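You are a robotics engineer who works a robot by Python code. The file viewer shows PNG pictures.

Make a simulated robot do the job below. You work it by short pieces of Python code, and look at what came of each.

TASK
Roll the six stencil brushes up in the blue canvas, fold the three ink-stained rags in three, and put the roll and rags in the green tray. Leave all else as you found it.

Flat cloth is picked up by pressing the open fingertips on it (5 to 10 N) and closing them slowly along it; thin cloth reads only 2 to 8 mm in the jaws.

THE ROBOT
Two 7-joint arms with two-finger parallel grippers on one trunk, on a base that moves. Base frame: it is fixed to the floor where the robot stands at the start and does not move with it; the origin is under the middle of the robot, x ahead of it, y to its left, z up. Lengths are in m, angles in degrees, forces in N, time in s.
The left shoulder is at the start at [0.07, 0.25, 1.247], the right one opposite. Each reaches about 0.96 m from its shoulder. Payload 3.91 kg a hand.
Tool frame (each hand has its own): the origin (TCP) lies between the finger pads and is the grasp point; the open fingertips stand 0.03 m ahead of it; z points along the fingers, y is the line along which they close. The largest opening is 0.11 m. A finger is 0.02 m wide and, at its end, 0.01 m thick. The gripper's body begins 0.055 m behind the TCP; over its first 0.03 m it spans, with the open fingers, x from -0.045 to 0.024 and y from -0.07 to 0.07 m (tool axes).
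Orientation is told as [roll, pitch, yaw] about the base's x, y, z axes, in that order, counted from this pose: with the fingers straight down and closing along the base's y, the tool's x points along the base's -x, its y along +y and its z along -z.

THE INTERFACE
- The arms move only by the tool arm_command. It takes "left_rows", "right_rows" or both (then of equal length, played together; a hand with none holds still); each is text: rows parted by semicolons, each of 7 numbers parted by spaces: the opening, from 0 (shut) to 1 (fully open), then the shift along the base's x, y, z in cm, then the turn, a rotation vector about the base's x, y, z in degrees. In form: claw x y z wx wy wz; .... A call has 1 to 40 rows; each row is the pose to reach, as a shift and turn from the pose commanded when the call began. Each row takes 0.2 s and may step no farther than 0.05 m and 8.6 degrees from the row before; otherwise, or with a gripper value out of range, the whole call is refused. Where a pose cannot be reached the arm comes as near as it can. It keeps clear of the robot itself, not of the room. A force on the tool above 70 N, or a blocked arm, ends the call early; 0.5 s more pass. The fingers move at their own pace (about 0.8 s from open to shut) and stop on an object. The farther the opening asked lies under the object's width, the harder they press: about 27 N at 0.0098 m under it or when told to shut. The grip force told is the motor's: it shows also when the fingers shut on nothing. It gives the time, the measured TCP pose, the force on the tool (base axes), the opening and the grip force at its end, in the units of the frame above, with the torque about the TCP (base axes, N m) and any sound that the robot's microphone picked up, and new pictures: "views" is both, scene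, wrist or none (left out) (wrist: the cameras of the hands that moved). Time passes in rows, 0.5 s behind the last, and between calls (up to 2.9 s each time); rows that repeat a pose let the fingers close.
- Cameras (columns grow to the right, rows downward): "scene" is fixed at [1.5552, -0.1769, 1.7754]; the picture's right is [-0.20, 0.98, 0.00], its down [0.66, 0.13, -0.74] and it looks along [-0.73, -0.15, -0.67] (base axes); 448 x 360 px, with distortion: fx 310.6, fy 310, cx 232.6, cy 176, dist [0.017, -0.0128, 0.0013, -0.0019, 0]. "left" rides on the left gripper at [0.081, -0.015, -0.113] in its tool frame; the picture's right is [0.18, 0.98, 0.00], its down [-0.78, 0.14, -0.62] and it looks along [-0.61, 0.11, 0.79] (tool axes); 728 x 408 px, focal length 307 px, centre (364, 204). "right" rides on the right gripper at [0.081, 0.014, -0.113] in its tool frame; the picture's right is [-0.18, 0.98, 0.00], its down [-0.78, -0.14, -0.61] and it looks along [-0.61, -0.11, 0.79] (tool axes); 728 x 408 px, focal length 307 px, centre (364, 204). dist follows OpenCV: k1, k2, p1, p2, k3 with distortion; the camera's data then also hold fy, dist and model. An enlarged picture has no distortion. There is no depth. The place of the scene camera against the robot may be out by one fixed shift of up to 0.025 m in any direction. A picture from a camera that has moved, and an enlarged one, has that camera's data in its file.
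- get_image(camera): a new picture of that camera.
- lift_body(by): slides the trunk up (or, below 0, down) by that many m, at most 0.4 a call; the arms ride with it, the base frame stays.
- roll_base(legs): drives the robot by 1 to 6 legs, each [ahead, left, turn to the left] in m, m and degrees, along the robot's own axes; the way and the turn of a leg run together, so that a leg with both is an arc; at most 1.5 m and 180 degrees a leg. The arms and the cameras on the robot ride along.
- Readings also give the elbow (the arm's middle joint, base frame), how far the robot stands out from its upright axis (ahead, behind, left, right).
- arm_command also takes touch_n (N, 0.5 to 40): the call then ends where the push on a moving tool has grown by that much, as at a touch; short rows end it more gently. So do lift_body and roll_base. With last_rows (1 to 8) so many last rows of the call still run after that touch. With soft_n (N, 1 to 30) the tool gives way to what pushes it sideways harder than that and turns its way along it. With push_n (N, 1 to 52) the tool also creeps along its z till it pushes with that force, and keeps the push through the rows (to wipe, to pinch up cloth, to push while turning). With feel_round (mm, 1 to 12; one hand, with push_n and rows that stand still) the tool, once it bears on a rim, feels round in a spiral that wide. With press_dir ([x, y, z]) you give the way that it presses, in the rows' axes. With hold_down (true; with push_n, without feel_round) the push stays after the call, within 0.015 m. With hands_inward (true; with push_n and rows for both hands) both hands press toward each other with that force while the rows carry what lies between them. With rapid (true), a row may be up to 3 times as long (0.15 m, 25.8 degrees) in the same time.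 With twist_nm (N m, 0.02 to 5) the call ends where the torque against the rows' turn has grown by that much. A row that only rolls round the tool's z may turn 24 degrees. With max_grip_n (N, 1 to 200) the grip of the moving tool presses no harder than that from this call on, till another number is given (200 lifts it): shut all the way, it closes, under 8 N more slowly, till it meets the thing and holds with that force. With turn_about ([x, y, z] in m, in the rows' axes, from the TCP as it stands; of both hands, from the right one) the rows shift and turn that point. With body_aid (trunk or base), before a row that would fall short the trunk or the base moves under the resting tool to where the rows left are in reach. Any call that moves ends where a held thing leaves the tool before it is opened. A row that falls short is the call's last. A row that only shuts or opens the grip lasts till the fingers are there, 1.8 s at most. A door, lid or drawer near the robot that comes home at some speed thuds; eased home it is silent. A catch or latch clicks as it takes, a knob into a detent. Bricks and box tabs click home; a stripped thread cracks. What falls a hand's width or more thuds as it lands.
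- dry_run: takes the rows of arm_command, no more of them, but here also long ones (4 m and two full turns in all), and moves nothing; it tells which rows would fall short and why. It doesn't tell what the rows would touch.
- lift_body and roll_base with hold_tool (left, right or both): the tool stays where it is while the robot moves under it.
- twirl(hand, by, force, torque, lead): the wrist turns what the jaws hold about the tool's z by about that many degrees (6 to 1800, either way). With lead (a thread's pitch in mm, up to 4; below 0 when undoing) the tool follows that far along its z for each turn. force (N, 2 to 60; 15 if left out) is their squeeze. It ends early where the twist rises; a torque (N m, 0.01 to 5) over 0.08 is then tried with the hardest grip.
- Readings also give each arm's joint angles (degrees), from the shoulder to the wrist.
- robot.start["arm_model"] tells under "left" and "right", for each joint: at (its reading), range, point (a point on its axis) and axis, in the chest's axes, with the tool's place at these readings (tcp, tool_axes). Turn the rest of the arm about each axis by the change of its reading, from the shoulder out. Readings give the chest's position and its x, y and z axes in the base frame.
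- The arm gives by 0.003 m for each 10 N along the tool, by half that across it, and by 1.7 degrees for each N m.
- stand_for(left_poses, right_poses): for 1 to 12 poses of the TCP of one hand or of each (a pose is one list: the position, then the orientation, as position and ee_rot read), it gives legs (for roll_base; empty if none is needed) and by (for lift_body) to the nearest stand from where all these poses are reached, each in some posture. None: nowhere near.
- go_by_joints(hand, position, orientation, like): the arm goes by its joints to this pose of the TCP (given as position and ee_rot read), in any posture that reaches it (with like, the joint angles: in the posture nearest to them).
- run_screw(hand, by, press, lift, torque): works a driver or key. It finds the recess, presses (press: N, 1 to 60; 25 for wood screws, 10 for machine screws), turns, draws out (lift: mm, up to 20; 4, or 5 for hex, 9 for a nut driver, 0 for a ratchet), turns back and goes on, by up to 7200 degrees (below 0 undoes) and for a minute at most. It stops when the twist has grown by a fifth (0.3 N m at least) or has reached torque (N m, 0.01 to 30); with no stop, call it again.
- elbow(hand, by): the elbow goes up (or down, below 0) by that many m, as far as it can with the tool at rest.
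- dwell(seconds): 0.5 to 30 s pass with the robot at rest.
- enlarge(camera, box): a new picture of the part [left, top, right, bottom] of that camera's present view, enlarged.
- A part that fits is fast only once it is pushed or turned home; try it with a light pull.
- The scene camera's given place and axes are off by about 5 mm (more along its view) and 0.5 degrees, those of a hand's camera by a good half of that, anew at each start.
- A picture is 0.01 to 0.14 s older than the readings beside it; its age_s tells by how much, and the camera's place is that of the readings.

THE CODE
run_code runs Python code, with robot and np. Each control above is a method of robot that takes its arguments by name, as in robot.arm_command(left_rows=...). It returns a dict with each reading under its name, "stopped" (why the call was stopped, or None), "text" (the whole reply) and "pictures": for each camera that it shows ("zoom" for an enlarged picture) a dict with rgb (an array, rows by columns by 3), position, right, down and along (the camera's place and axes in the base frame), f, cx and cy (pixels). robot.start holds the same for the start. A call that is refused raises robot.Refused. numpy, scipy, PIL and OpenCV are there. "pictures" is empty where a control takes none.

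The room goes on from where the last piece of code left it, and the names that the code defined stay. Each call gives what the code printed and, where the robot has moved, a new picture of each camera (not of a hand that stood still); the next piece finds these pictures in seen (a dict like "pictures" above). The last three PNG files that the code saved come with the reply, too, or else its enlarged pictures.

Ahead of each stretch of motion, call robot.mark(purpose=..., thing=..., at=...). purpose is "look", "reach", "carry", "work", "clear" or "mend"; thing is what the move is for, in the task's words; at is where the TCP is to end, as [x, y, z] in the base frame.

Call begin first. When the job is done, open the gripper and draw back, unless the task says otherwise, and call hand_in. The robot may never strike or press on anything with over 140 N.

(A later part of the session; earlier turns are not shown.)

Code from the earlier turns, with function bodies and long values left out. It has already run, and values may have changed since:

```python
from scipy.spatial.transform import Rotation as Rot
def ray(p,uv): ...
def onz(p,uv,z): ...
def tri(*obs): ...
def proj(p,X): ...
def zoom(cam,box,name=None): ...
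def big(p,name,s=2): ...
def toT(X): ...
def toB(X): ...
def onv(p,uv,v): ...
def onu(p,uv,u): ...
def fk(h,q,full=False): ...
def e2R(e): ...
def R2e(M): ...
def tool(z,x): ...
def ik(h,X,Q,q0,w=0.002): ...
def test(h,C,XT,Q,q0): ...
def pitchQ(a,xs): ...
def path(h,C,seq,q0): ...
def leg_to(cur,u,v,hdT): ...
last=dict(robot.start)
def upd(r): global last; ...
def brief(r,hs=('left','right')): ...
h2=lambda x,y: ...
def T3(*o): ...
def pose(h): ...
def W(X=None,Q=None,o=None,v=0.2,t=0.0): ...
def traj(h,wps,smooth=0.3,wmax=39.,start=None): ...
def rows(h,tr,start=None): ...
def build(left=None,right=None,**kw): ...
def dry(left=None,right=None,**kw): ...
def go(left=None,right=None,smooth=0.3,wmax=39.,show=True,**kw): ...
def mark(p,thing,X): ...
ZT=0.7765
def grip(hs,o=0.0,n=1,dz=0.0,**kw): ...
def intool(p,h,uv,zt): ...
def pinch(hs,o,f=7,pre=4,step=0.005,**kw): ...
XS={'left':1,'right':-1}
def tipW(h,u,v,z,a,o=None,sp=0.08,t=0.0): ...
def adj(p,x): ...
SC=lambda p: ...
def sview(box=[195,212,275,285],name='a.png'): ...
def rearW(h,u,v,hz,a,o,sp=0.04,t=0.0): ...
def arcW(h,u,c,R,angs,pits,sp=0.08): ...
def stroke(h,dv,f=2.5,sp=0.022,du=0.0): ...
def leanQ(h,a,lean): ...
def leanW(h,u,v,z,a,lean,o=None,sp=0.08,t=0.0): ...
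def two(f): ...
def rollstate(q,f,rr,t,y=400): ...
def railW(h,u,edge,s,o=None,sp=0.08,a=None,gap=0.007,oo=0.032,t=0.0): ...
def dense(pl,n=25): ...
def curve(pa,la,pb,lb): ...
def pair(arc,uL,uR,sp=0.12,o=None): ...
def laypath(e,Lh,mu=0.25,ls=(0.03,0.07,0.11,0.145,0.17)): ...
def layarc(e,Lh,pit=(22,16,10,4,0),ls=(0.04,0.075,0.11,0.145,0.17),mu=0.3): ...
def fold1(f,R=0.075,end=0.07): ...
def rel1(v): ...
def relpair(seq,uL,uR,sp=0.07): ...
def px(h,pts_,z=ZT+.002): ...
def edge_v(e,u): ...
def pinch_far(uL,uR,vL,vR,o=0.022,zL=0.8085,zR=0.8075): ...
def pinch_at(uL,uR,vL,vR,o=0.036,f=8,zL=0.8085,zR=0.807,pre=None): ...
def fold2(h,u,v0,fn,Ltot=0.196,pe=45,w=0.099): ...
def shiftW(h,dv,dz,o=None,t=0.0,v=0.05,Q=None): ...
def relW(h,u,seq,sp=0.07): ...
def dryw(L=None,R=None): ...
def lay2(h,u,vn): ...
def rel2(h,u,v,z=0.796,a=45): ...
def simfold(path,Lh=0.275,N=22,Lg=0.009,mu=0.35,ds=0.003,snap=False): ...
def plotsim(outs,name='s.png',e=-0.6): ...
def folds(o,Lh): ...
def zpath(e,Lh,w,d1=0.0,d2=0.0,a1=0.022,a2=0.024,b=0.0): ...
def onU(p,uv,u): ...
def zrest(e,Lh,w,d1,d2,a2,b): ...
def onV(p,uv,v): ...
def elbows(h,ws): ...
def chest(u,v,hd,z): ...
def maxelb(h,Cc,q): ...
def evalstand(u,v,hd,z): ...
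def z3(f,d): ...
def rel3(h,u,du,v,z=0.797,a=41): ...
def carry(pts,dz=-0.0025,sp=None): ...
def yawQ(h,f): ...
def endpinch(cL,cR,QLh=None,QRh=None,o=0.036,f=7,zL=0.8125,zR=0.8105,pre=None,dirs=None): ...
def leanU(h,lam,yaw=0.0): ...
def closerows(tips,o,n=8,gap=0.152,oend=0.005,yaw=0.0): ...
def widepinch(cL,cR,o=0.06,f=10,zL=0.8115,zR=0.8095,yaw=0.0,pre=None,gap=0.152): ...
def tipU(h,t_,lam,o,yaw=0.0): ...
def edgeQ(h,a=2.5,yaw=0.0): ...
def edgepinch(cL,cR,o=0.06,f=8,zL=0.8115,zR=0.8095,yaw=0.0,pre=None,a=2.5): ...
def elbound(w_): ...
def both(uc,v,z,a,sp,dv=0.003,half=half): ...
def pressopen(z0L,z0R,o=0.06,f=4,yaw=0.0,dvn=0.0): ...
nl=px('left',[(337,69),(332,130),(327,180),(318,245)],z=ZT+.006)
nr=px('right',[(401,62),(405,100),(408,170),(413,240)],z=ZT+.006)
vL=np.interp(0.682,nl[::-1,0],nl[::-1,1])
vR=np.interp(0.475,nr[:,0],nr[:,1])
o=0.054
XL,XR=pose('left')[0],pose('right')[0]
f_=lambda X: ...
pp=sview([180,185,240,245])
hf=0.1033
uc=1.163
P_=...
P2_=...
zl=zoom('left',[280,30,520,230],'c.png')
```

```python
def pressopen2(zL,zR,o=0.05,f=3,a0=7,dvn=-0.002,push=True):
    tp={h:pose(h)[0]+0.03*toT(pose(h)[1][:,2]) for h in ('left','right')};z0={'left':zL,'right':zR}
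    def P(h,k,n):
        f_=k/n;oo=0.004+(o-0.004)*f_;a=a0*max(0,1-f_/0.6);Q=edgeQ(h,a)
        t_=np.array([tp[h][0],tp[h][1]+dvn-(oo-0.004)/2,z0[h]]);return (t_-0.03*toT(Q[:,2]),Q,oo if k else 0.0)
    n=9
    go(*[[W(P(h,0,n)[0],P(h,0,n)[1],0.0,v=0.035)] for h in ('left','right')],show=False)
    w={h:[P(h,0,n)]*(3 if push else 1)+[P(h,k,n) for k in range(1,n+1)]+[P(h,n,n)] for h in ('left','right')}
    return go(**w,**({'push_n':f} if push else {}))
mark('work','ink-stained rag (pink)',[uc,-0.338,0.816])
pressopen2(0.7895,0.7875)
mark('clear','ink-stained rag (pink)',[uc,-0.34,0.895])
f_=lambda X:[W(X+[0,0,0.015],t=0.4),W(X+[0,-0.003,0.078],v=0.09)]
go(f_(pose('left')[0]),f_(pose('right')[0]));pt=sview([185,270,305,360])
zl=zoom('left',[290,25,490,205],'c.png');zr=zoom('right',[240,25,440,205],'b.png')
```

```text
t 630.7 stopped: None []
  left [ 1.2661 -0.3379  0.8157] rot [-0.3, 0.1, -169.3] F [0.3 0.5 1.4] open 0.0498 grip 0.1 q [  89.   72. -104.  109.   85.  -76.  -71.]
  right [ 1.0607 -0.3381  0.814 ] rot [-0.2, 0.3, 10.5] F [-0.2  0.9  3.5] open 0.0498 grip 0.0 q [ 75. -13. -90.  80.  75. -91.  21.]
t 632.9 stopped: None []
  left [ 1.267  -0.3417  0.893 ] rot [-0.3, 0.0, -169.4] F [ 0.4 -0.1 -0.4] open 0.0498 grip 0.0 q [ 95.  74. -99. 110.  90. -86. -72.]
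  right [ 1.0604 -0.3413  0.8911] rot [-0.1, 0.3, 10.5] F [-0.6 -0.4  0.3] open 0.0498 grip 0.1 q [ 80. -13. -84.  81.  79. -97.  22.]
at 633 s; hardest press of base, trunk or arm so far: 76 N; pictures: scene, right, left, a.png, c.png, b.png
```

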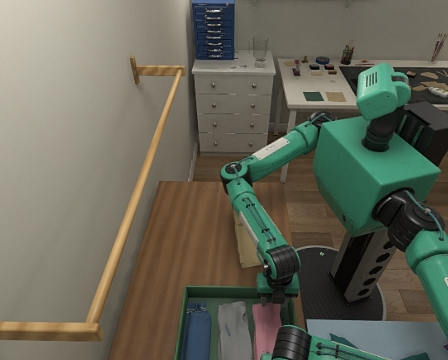

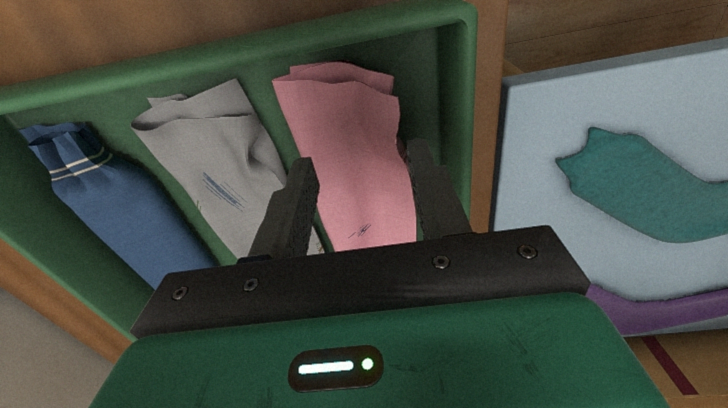

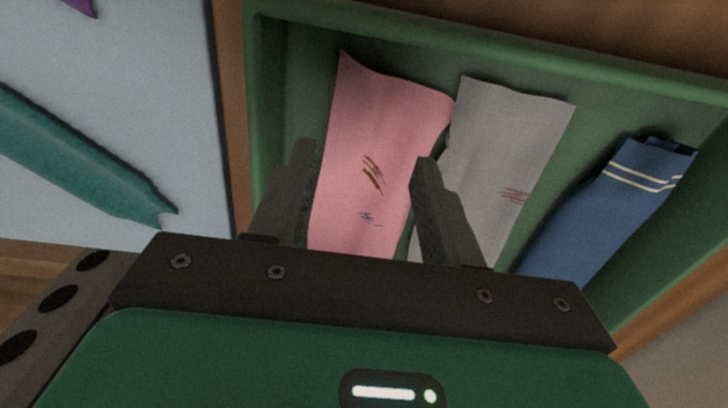

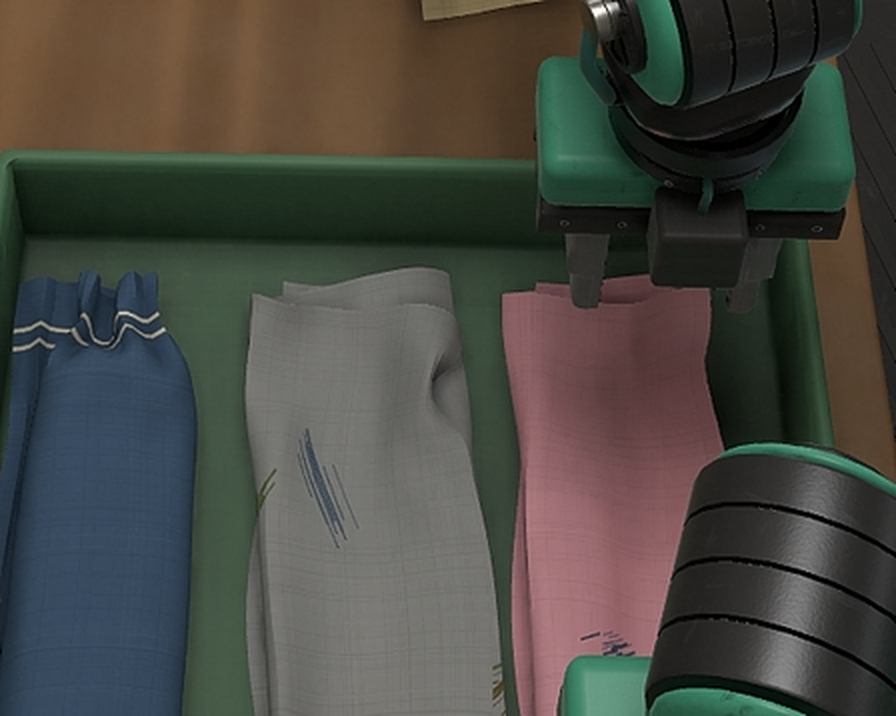

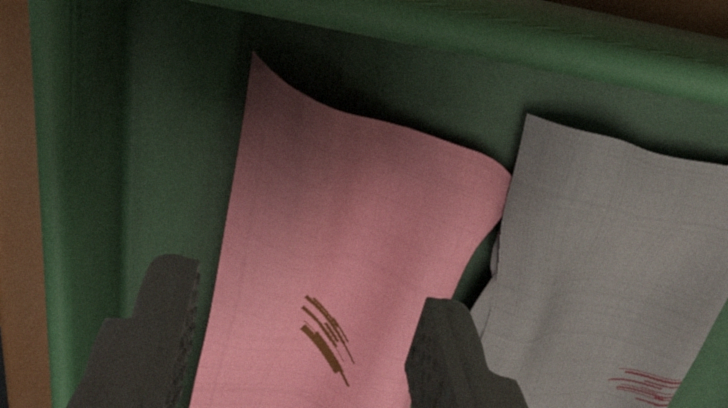

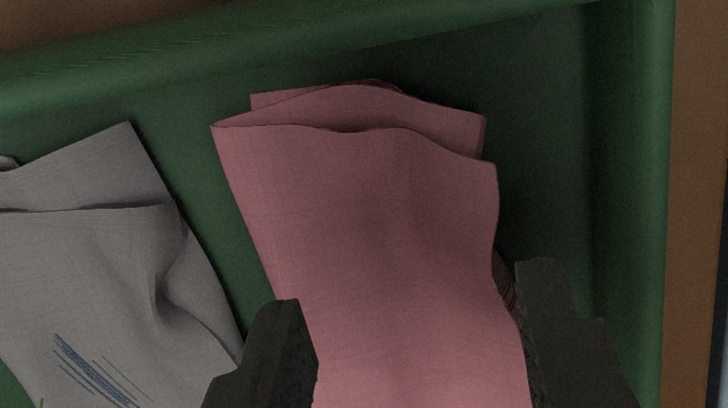

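```python
yaw=5.0
Lw=[W([1.22,-0.35,0.92],v=0.12),W([0.95,-0.37,0.92],v=0.2),W([0.86,-0.374,0.885],v=0.14),W([0.845,-0.375,0.85],edgeQ('left',2,yaw),0.054,v=0.08)]
Rw=[W([1.014,-0.355,0.918],v=0.12),W([0.745,-0.385,0.918],v=0.2),W([0.656,-0.391,0.883],v=0.14),W([0.641,-0.392,0.848],edgeQ('right',2,yaw),0.054,v=0.08)]
r=dry(Lw,Rw)
if 'every row' in r['text']:
    mark('reach','ink-stained rag (yellow)',[0.743,-0.384,0.81]);go(Lw,Rw)
    pt=sview([165,270,305,360])
```

```text
17 rows: every row is in reach
t 637.4 stopped: None []
  left [ 0.8445 -0.3748  0.8503] rot [1.9, 0.0, -164.1] F [ 0.4  0.  -0.2] open 0.0528 grip 0.0 q [  90.   22. -101.  121.   82.  -80.   -2.]
  right [ 0.6414 -0.3917  0.8483] rot [-2.1, -0.4, 16.0] F [-0.1 -0.7  0.7] open 0.0528 grip 0.1 q [ 74.  51. -87. 140.  74. -92.  10.]
at 637 s; hardest press of base, trunk or arm so far: 76 N; pictures: scene, right, left, a.png
```

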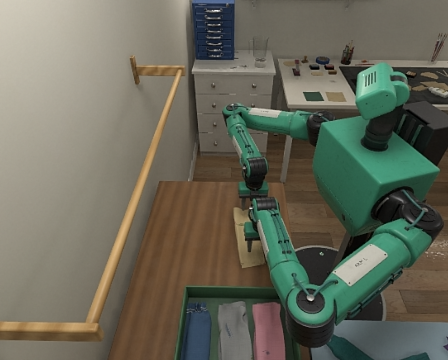

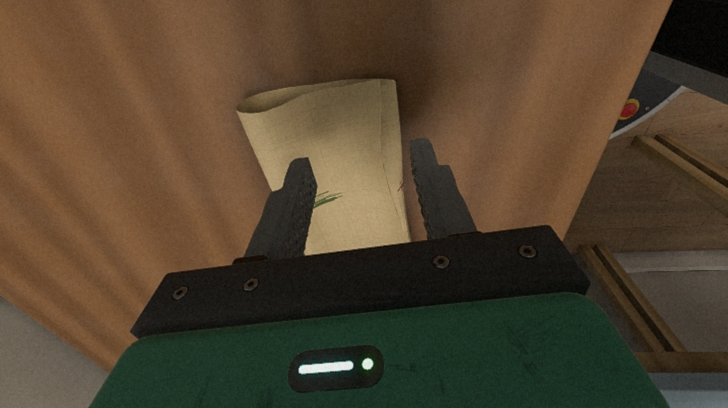

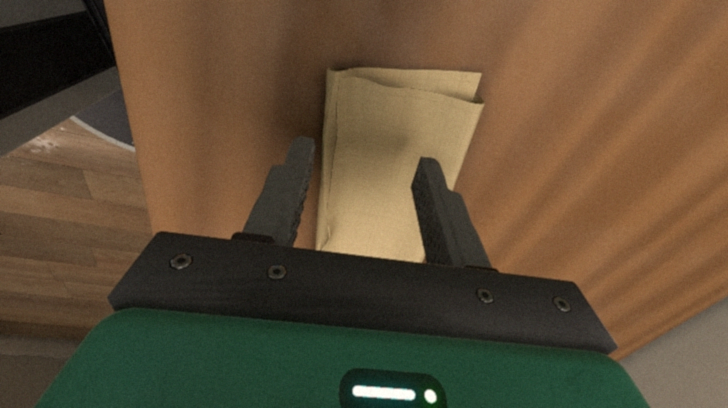

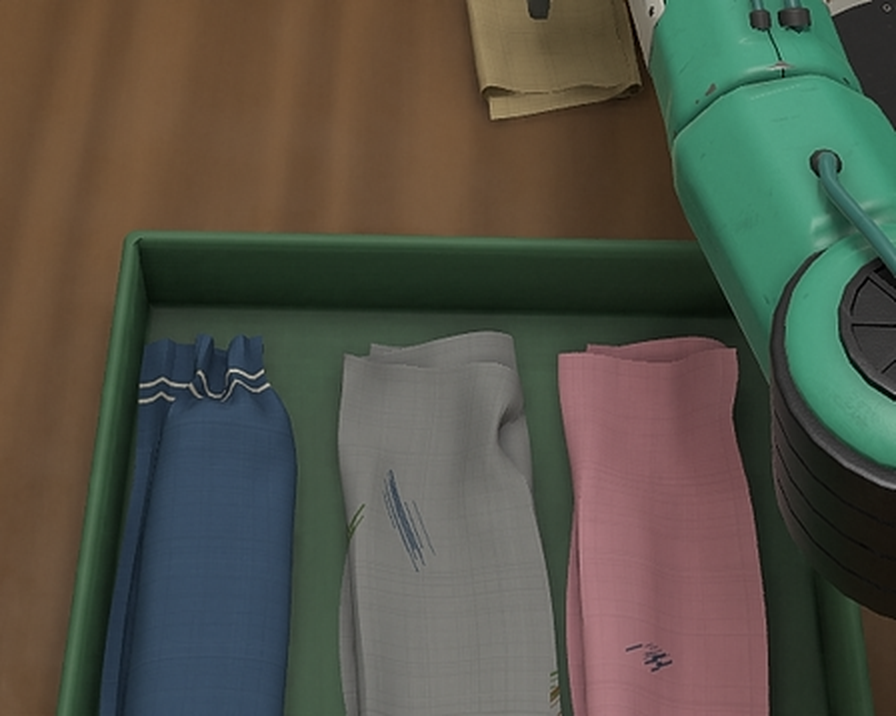

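```python
nl=px('left',[(327,69),(323,130),(319,190),(315,248)],z=ZT+.005);nr=px('right',[(395,80),(400,130),(404,190),(410,240)],z=ZT+.005);print(nl.round(4),nr.round(4))
vL=np.interp(0.843,nl[::-1,0],nl[::-1,1]);vR=np.interp(0.64,nr[:,0],nr[:,1]);print(vL,vR)
o=0.054
mark('reach','ink-stained rag (yellow)',[0.743,-0.408,0.808])
edgepinch((0.845,vL+0.006-o/2),(0.641,vR+0.006-o/2),o=o,f=7,a=2.0,yaw=yaw)
XL,XR=pose('left')[0],pose('right')[0]
f_=lambda X:[W(X+[0,0,0.005],None,0.0,t=0.6),W(X+[0.006,-0.008,0.04],v=0.05),W(X+[0.04,-0.025,0.10],v=0.07)]
r=dry(f_(XL),f_(XR))
if 'every row' in r['text']:
    mark('carry','ink-stained rag (yellow)',[0.785,-0.433,0.91])
    go(f_(XL),f_(XR))
zl=zoom('left',[300,30,460,190],'c.png');zr=zoom('right',[270,20,430,180],'b.png');pp=sview([205,215,285,290])
```

```text
[[ 0.8748 -0.3481  0.7815]
 [ 0.8384 -0.3526  0.7815]
 [ 0.792  -0.3584  0.7815]
 [ 0.732  -0.3657  0.7815]] [[ 0.6136 -0.3735  0.7815]
 [ 0.644  -0.3712  0.7815]
 [ 0.6904 -0.3691  0.7815]
 [ 0.7413 -0.3646  0.7815]]
-0.3520354903008196 -0.37149385103656896
t 642.5 stopped: None []
  left [ 0.8467 -0.3963  0.8089] rot [1.9, 0.1, -164.3] F [-0.7  2.2  7. ] open 0.0106 grip 24.8 q [  86.   21. -104.  116.   78.  -78.   -6.]
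  right [ 0.6436 -0.4156  0.8108] rot [-2.2, -0.5, 15.8] F [2.4 0.9 8.4] open 0.0065 grip 19.5 q [ 71.  52. -90. 134.  69. -88.   6.]
14 rows: every row is in reach
t 646.1 stopped: None []
  left [ 0.8872 -0.4221  0.9067] rot [1.8, -0.1, -164.2] F [-0.5 -0.1 -0.4] open 0.0042 grip 27.3 q [ 94.  27. -96. 116.  90. -84. -14.]
  right [ 0.6836 -0.442   0.908 ] rot [-2.1, 0.0, 15.7] F [ 0.7 -0.3  0.1] open 0.0027 grip 26.9 q [ 80.  45. -81. 130.  84. -96.   7.]
at 646 s; hardest press of base, trunk or arm so far: 76 N; pictures: scene, right, left, c.png, b.png, a.png
```

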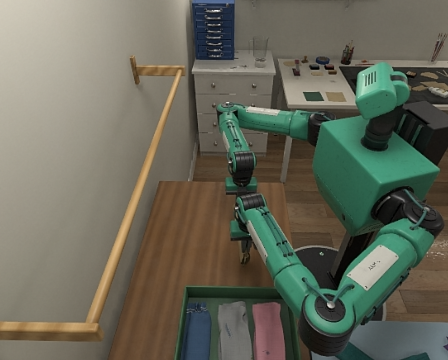

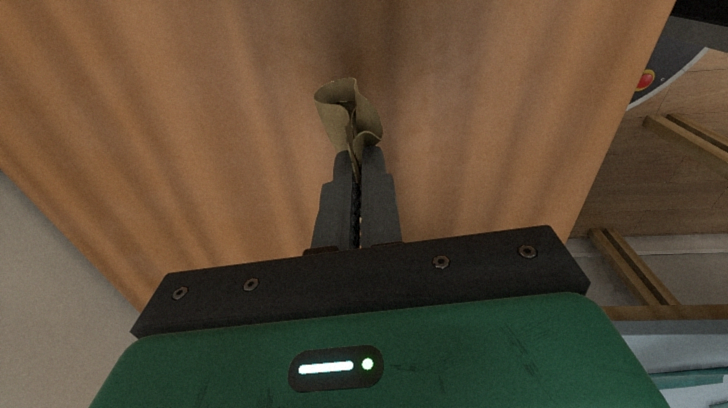

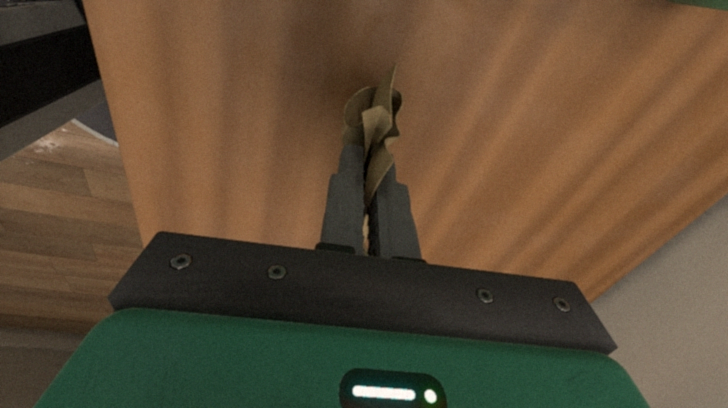

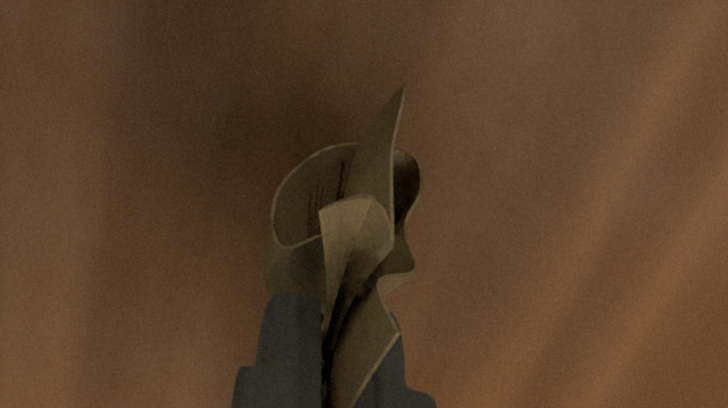

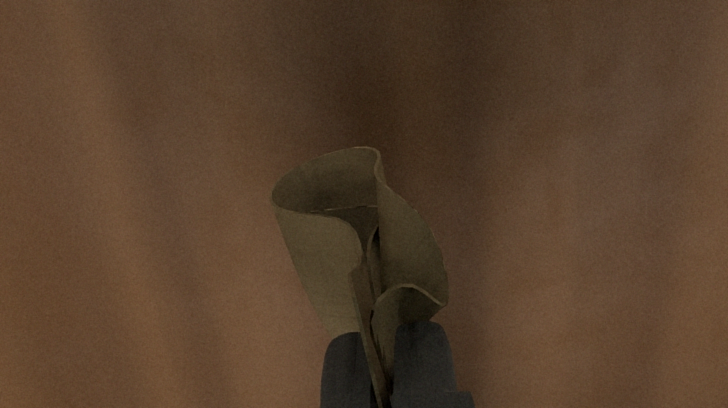

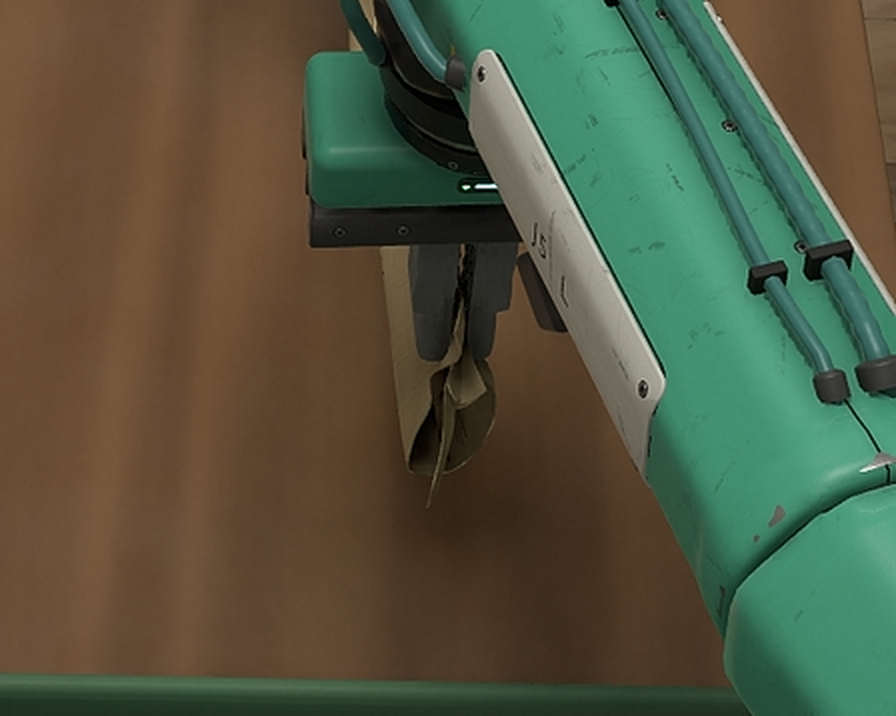

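```python
hf=0.1019;uc=1.16
def bothy(uc,v,z,a,sp,yw):
    out=[]
    for h,s_ in (('left',1),('right',-1)):
        Q=edgeQ(h,a,yw);t_=np.array([uc+s_*hf*np.cos(np.radians(yw))/np.cos(np.radians(5.6)),v+s_*hf*np.sin(np.radians(yw+0.6)),z+s_*0.001]);out.append(W(t_-0.03*toT(Q[:,2]),Q,None,v=sp))
    return out
P_=[bothy(*a) for a in [(0.86,-0.475,0.922,6,0.12,5),(1.09,-0.545,0.928,14,0.16,4),(uc,-0.56,0.91,18,0.09,3.5),(uc,-0.56,0.876,20,0.07,3.5)]]
P2_=[bothy(uc,v_,z_,a_,s_,3.5) for v_,z_,a_,s_ in [(-0.545,0.861,20,0.06),(-0.495,0.843,19,0.06),(-0.455,0.827,14,0.06),(-0.429,0.815,9,0.05)]]
r=dry([a for a,b in P_],[b for a,b in P_],smooth=0.6);dryw([a for a,b in P_+P2_],[b for a,b in P_+P2_])
if 'every row' in r['text']:
    mark('carry','ink-stained rag (yellow)',[uc,-0.425,0.845])
    go([a for a,b in P_],[b for a,b in P_],smooth=0.6,show=False);print(last['stopped'],toT(last['left_elbow']))
    if not last['stopped']:
        go([a for a,b in P2_],[b for a,b in P2_],smooth=0.3);print(toT(last['left_elbow']))
    zl=zoom('left',[280,30,520,230],'c.png');zr=zoom('right',[220,20,460,220],'b.png');pt=sview([165,270,305,360])
```

```text
22 rows: every row is in reach
every row is in reach
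None [ 1.3373 -0.1137  1.1118]
t 655.0 stopped: None []
  left [ 1.262  -0.4162  0.8462] rot [9.1, -0.3, -165.7] F [-1.3 -0.1  0.3] open 0.0042 grip 26.5 q [  90.   67. -100.  103.   84.  -72.  -66.]
  right [ 1.057  -0.4308  0.8442] rot [-9.5, -0.1, 14.4] F [ 1.9 -0.2  0.4] open 0.0027 grip 27.1 q [ 80. -10. -90.  76.  71. -91.  10.]
[ 1.358  -0.0321  1.1009]
at 655 s; hardest press of base, trunk or arm so far: 76 N; pictures: scene, right, left, c.png, b.png, a.png
```

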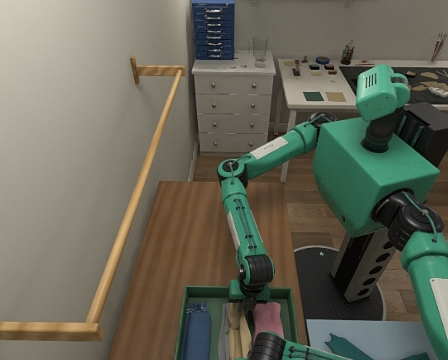

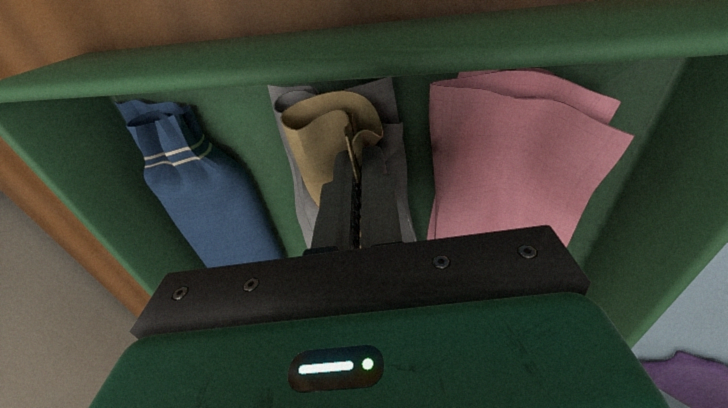

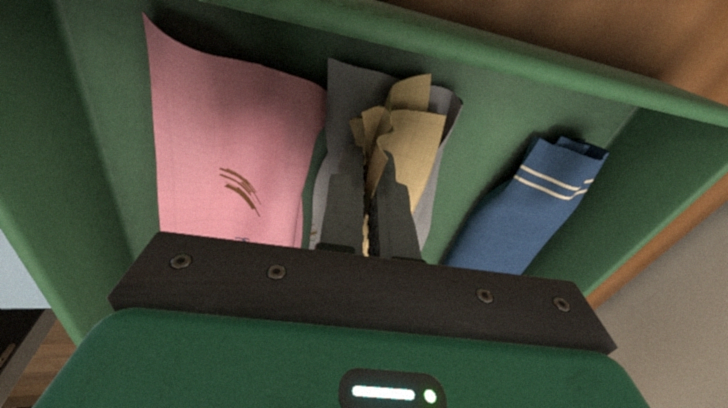

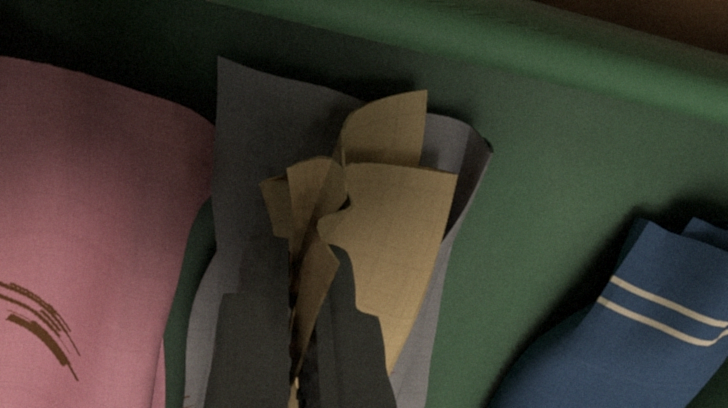

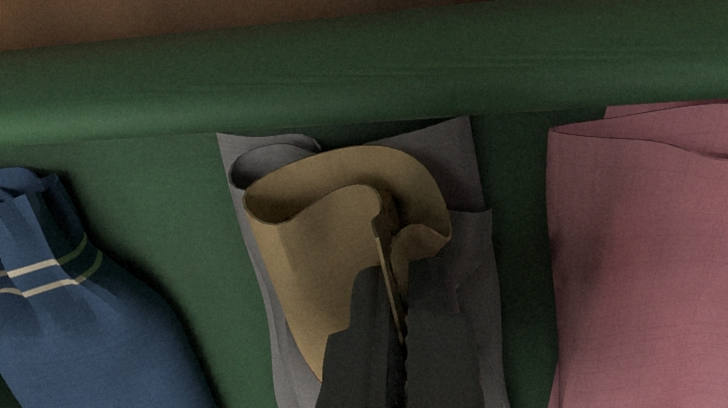

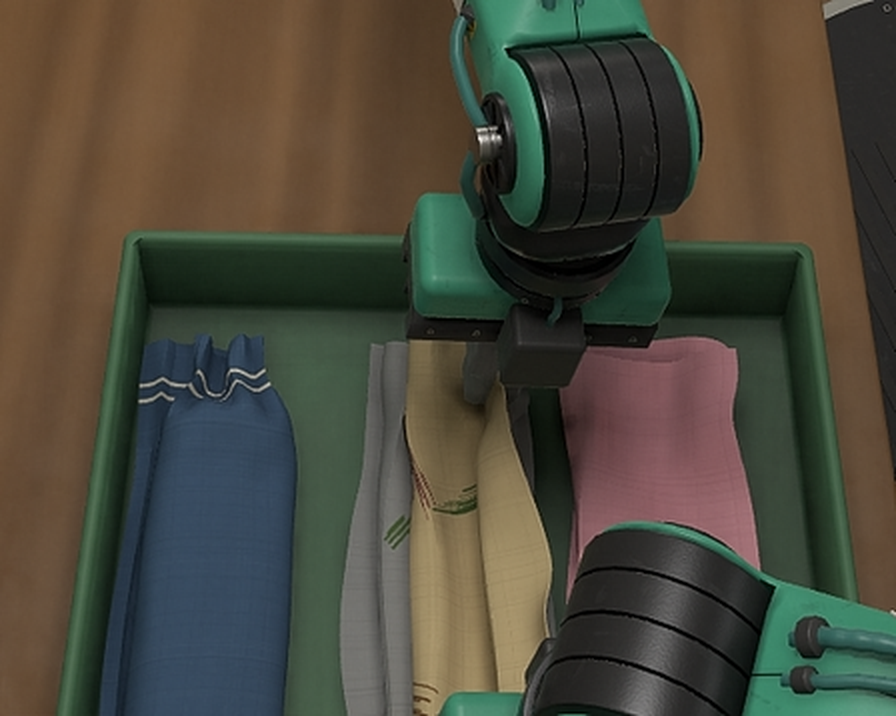

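```python
tp={h:pose(h)[0]+0.03*toT(pose(h)[1][:,2]) for h in ('left','right')};print(tp)
o=0.05;yw=3.5;dvv=Rot.from_euler('z',yw,degrees=True).apply([0,-1,0]);z0={'left':0.7955,'right':0.7935}
def PO(h,k,n=9):
    oo=0.004+(o-0.004)*k/n;a=min(9,np.degrees(np.arctan(0.0045/(oo+0.01))));Q=edgeQ(h,a,yw)
    t_=np.array([tp[h][0]-XS[h]*0.001,tp[h][1]+0.003,z0[h]+(oo/2+0.008)*np.sin(np.radians(a))-0.01*np.sin(np.radians(9))])+dvv*(oo-0.004)/2
    return (t_-0.03*toT(Q[:,2]),Q,oo if k else 0.0)
mark('work','ink-stained rag (yellow)',[uc,-0.447,0.822])
go(*[[W(PO(h,0)[0],PO(h,0)[1],0.0,v=0.035)] for h in ('left','right')],show=False)
go(**{h:[PO(h,0)]*4+[PO(h,k) for k in range(1,10)]+[PO(h,9)] for h in ('left','right')},push_n=2)
mark('clear','ink-stained rag (yellow)',[uc,-0.447,0.90])
f_=lambda X:[W(X+[0,0.001,0.018],t=0.45),W(X+[0,0.003,0.08],v=0.09)]
go(f_(pose('left')[0]),f_(pose('right')[0]));pt=sview([165,270,305,360])
zl=zoom('left',[290,25,490,205],'c.png');zr=zoom('right',[240,25,440,205],'b.png')
```

```text
{'left': array([ 1.2621, -0.421 ,  0.8166]), 'right': array([ 1.0574, -0.4357,  0.8146])}
t 659.7 stopped: None []
  left [ 1.2628 -0.4396  0.8218] rot [4.2, 0.0, -165.6] F [0.6 0.3 0.6] open 0.0505 grip 0.1 q [  87.   61. -100.   96.   86.  -74.  -68.]
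  right [ 1.0593 -0.4533  0.8212] rot [-3.8, 0.4, 14.1] F [-0.4 -0.2  0.6] open 0.0498 grip 0.1 q [ 78. -10. -89.  69.  74. -89.   4.]
    left off by 0.0046
t 661.8 stopped: None []
  left [ 1.2632 -0.4365  0.9017] rot [4.2, -0.1, -165.6] F [0.5 0.1 0. ] open 0.0505 grip 0.1 q [ 93.  62. -96.  98.  89. -83. -68.]
  right [ 1.0595 -0.4505  0.9012] rot [-3.9, 0.4, 14.1] F [ 0.1 -0.2  0.2] open 0.0498 grip 0.1 q [ 83. -10. -83.  72.  77. -96.   5.]
at 662 s; hardest press of base, trunk or arm so far: 76 N; pictures: scene, right, left, a.png, c.png, b.png
```

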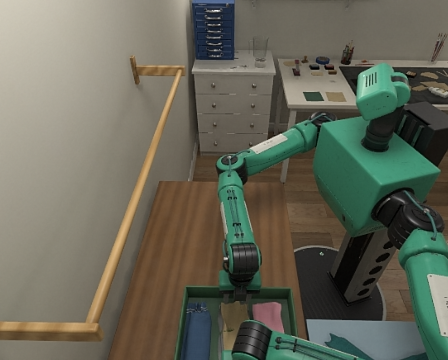

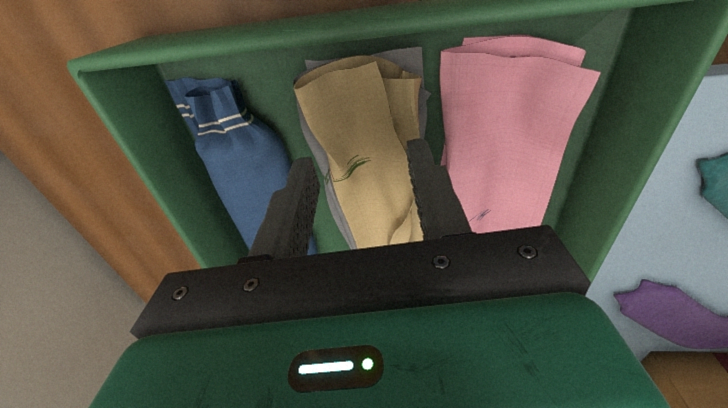

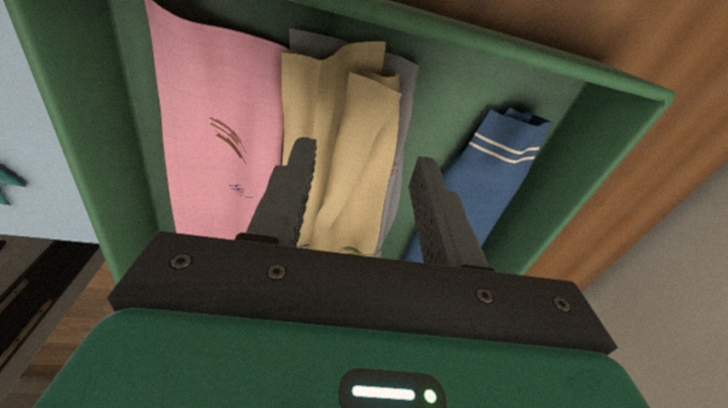

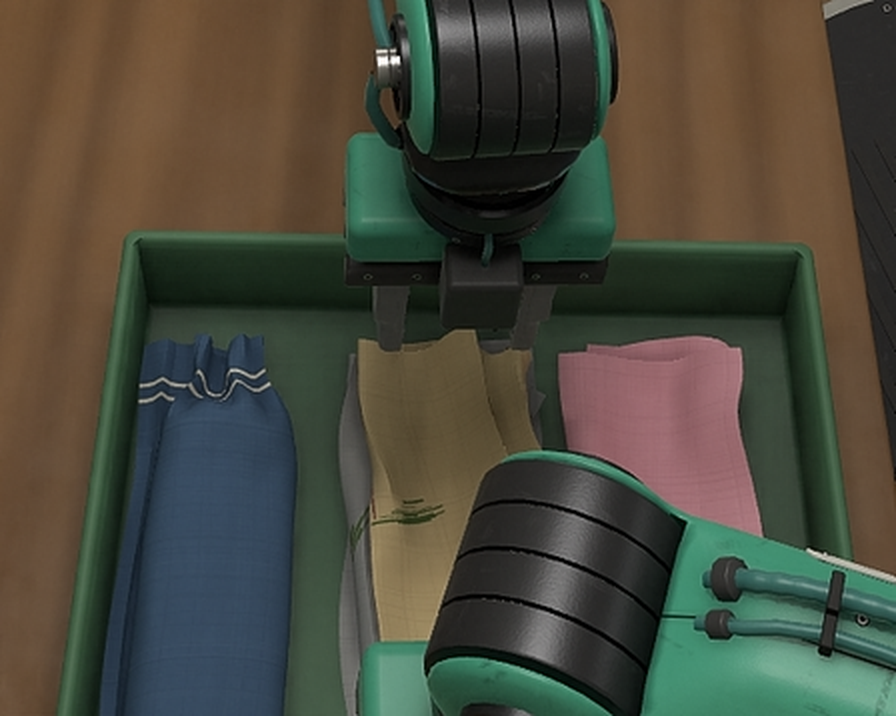

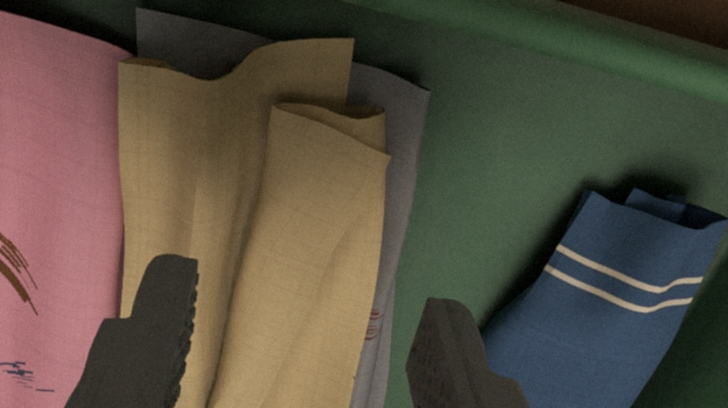

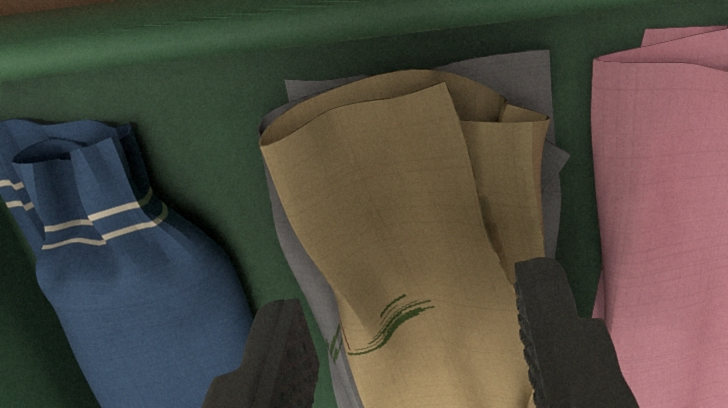

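```python
import inspect
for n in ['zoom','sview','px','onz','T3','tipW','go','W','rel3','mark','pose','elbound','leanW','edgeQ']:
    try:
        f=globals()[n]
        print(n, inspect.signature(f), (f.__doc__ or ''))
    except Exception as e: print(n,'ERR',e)
from PIL import Image
pl=robot.get_image(camera='left')['pictures']['left']
pr=robot.get_image(camera='right')['pictures']['right']
Image.fromarray(pl['rgb']).resize((1456,816),Image.LANCZOS).save('L.png')
Image.fromarray(pr['rgb']).resize((1456,816),Image.LANCZOS).save('R.png')
sview([165,270,305,360])
```

```text
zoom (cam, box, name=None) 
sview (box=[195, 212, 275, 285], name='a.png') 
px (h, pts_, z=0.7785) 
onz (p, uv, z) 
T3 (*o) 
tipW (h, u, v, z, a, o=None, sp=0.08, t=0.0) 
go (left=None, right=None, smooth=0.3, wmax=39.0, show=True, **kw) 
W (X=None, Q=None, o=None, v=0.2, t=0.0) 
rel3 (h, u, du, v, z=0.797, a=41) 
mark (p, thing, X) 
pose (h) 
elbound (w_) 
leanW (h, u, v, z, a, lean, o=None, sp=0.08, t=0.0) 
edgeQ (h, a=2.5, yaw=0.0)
at 662 s; hardest press of base, trunk or arm so far: 76 N; pictures: L.png, R.png, a.png
```

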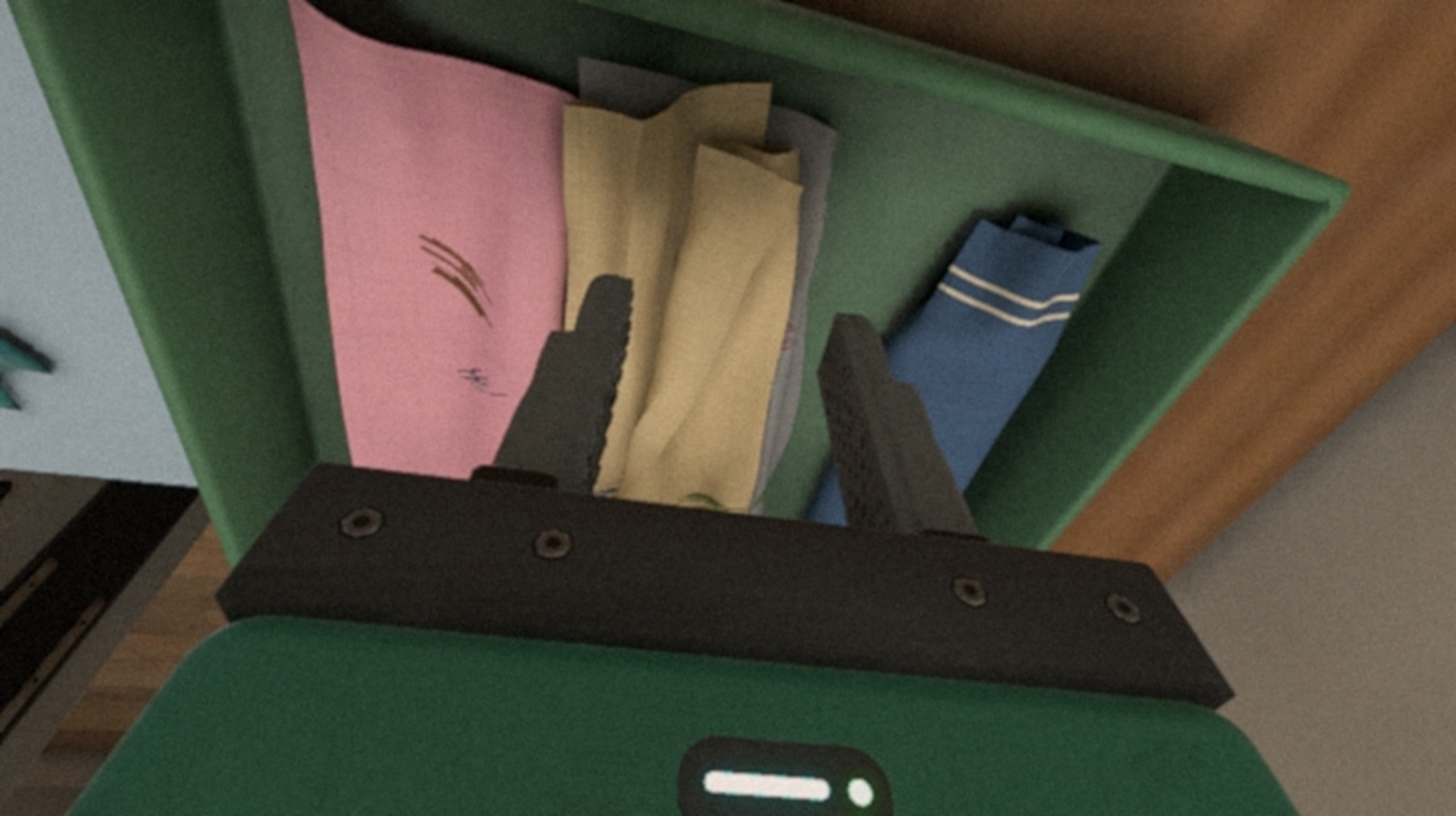

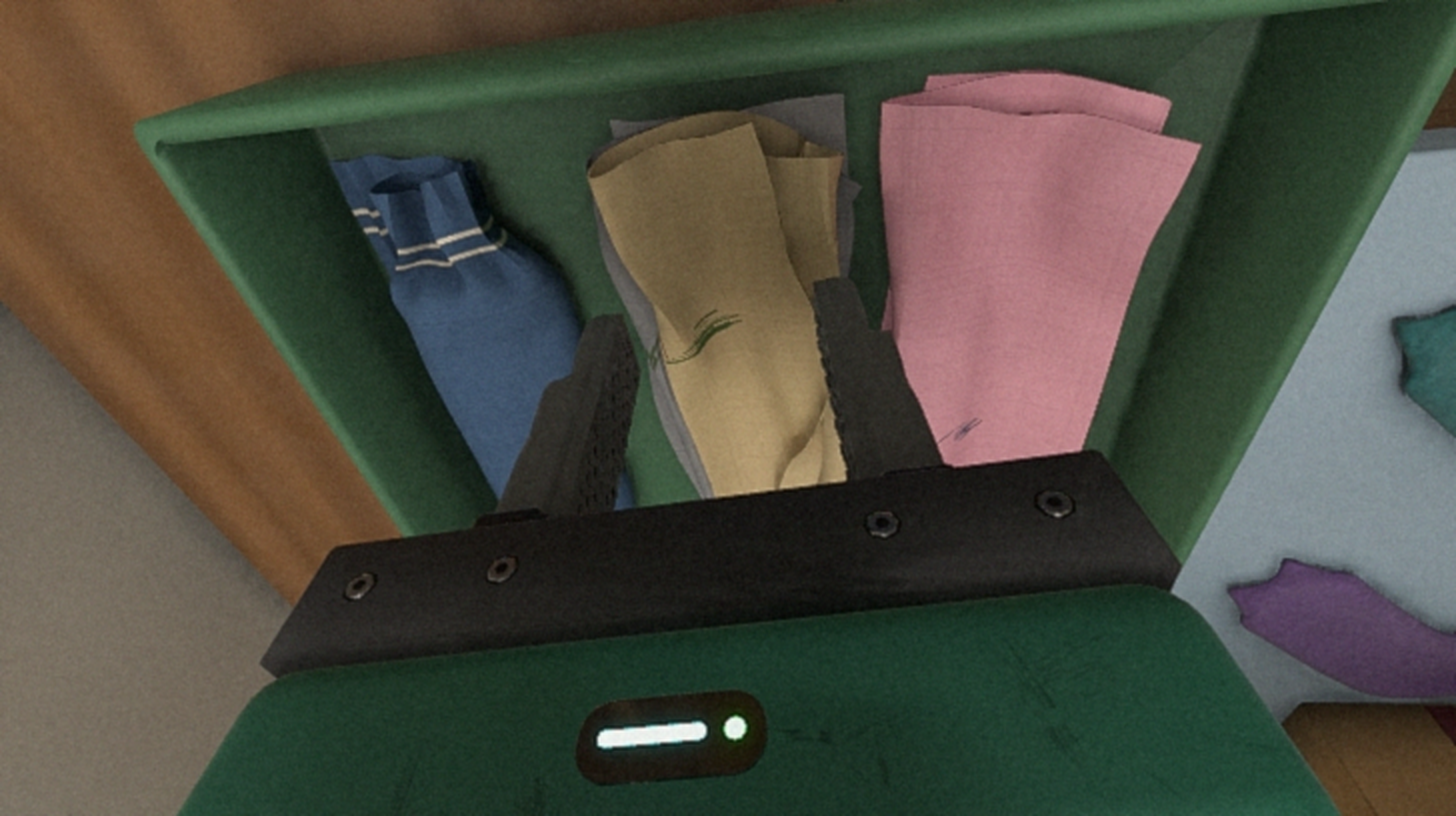

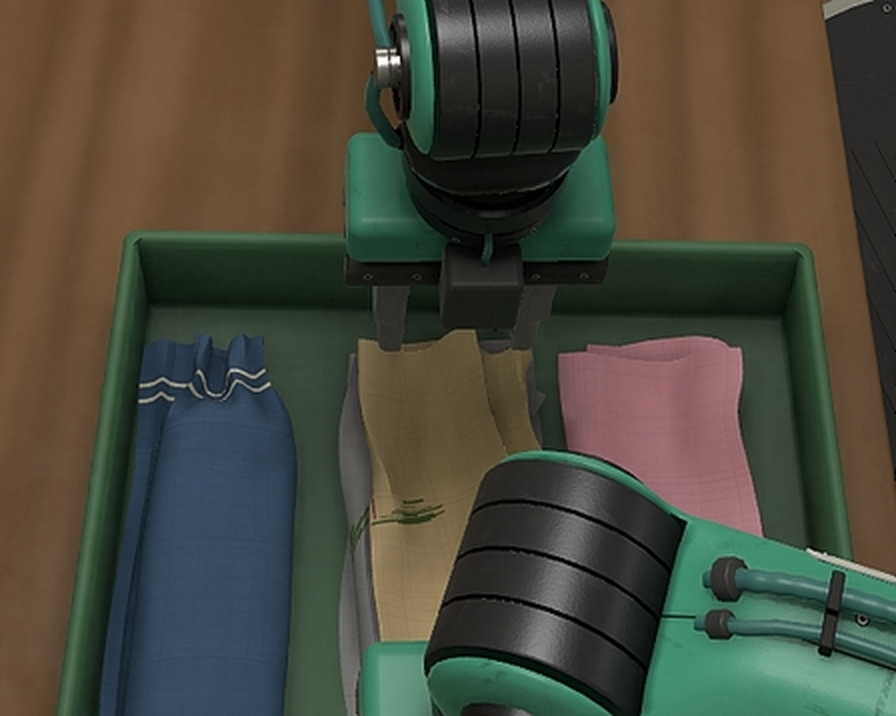

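```python
zl=zoom('left',[260,20,440,140],'z1.png')
zl2=zoom('left',[270,120,430,270],'z2.png')
zr=zoom('right',[310,130,450,260],'z3.png')
print(type(zl), zl.keys() if hasattr(zl,'keys') else '')
```

```text
<class 'dict'> dict_keys(['position', 'right', 'down', 'along', 'f', 'cx', 'cy', 'age_s', 'rgb'])
at 662 s; hardest press of base, trunk or arm so far: 76 N; pictures: z1.png, z2.png, z3.png
```

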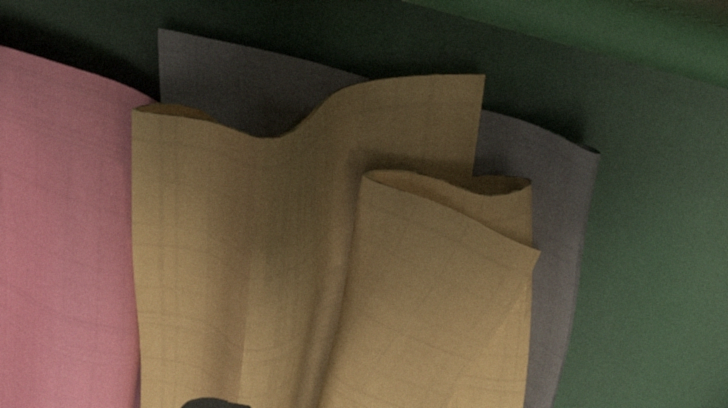

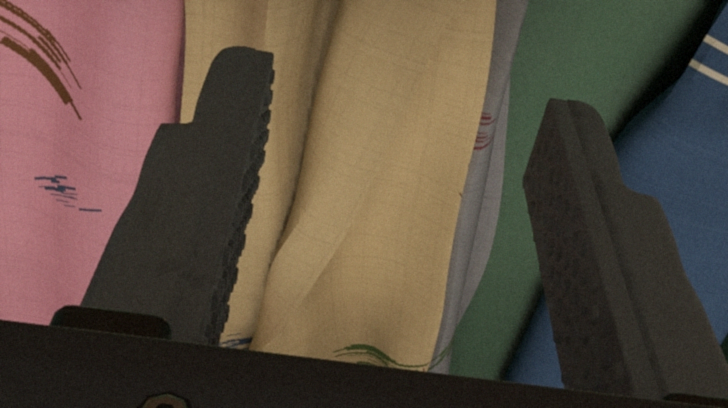

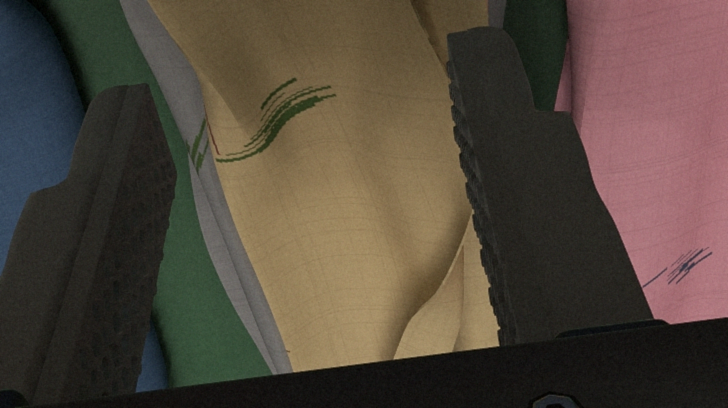

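```python
for name,uv in [('corner',(540,252)),('crease',(365,175)),('farfold',(532,180)),('nearfold',(133,108)),('innerhem',(484,75)),('hem mid',(447,400)),('crease mid',(325,400)),('greyfar',(600,153)),('greynear',(160,30))]:
    print(name,[np.round(onz(zl,uv,z),4) for z in (0.79,0.80,0.81)])
for name,uv in [('hem2',(400,130)),('hem3',(335,250)),('hem4',(290,305)),('crease2',(320,100)),('crease3',(272,265)),('far',(465,190))]:
    print(name,[np.round(onz(zl2,uv,z),4) for z in (0.79,0.80,0.81)])
for name,uv in [('hemr',(470,215)),('hemr2',(415,315)),('hemr3',(395,358)),('creaser',(462,340))]:
    print(name,[np.round(onz(zr,uv,z),4) for z in (0.79,0.80,0.81)])
import inspect
```

```text
corner [array([ 1.3435, -0.2225,  0.79  ]), array([ 1.3459, -0.2192,  0.8   ]), array([ 1.3482, -0.216 ,  0.81  ])]
crease [array([ 1.343 , -0.1817,  0.79  ]), array([ 1.3454, -0.1803,  0.8   ]), array([ 1.3478, -0.1789,  0.81  ])]
farfold [array([ 1.3558, -0.2137,  0.79  ]), array([ 1.3576, -0.2109,  0.8   ]), array([ 1.3594, -0.208 ,  0.81  ])]
nearfold [array([ 1.3365, -0.1358,  0.79  ]), array([ 1.3392, -0.1365,  0.8   ]), array([ 1.3418, -0.1371,  0.81  ])]
innerhem [array([ 1.3692, -0.1957,  0.79  ]), array([ 1.3704, -0.1936,  0.8   ]), array([ 1.3716, -0.1916,  0.81  ])]
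hem mid [array([ 1.3044, -0.2191,  0.79  ]), array([ 1.3085, -0.216 ,  0.8   ]), array([ 1.3126, -0.2129,  0.81  ])]
crease mid [array([ 1.2935, -0.1927,  0.79  ]), array([ 1.2981, -0.1908,  0.8   ]), array([ 1.3026, -0.1889,  0.81  ])]
greyfar [array([ 1.3661, -0.224 ,  0.79  ]), array([ 1.3674, -0.2207,  0.8   ]), array([ 1.3687, -0.2174,  0.81  ])]
greynear [array([ 1.3515, -0.1368,  0.79  ]), array([ 1.3534, -0.1374,  0.8   ]), array([ 1.3554, -0.138 ,  0.81  ])]
hem2 [array([ 1.2754, -0.2224,  0.79  ]), array([ 1.2808, -0.2192,  0.8   ]), array([ 1.2862, -0.216 ,  0.81  ])]
hem3 [array([ 1.2224, -0.2217,  0.79  ]), array([ 1.2302, -0.2185,  0.8   ]), array([ 1.238 , -0.2153,  0.81  ])]
hem4 [array([ 1.1921, -0.2161,  0.79  ]), array([ 1.2013, -0.2132,  0.8   ]), array([ 1.2104, -0.2102,  0.81  ])]
crease2 [array([ 1.276 , -0.1955,  0.79  ]), array([ 1.2814, -0.1934,  0.8   ]), array([ 1.2867, -0.1914,  0.81  ])]
crease3 [array([ 1.2081, -0.2037,  0.79  ]), array([ 1.2165, -0.2013,  0.8   ]), array([ 1.225 , -0.1989,  0.81  ])]
far [array([ 1.2623, -0.2523,  0.79  ]), array([ 1.2683, -0.2477,  0.8   ]), array([ 1.2742, -0.2432,  0.81  ])]
hemr [array([ 1.2084, -0.2001,  0.79  ]), array([ 1.201, -0.202,  0.8  ]), array([ 1.1935, -0.2038,  0.81  ])]
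hemr2 [array([ 1.2493, -0.2106,  0.79  ]), array([ 1.2401, -0.212 ,  0.8   ]), array([ 1.2308, -0.2133,  0.81  ])]
hemr3 [array([ 1.2692, -0.2146,  0.79  ]), array([ 1.2591, -0.2157,  0.8   ]), array([ 1.2489, -0.2169,  0.81  ])]
creaser [array([ 1.2582, -0.1944,  0.79  ]), array([ 1.2486, -0.1965,  0.8   ]), array([ 1.2389, -0.1985,  0.81  ])]
at 662 s; hardest press of base, trunk or arm so far: 76 N; pictures: none, as the robot has not moved
```

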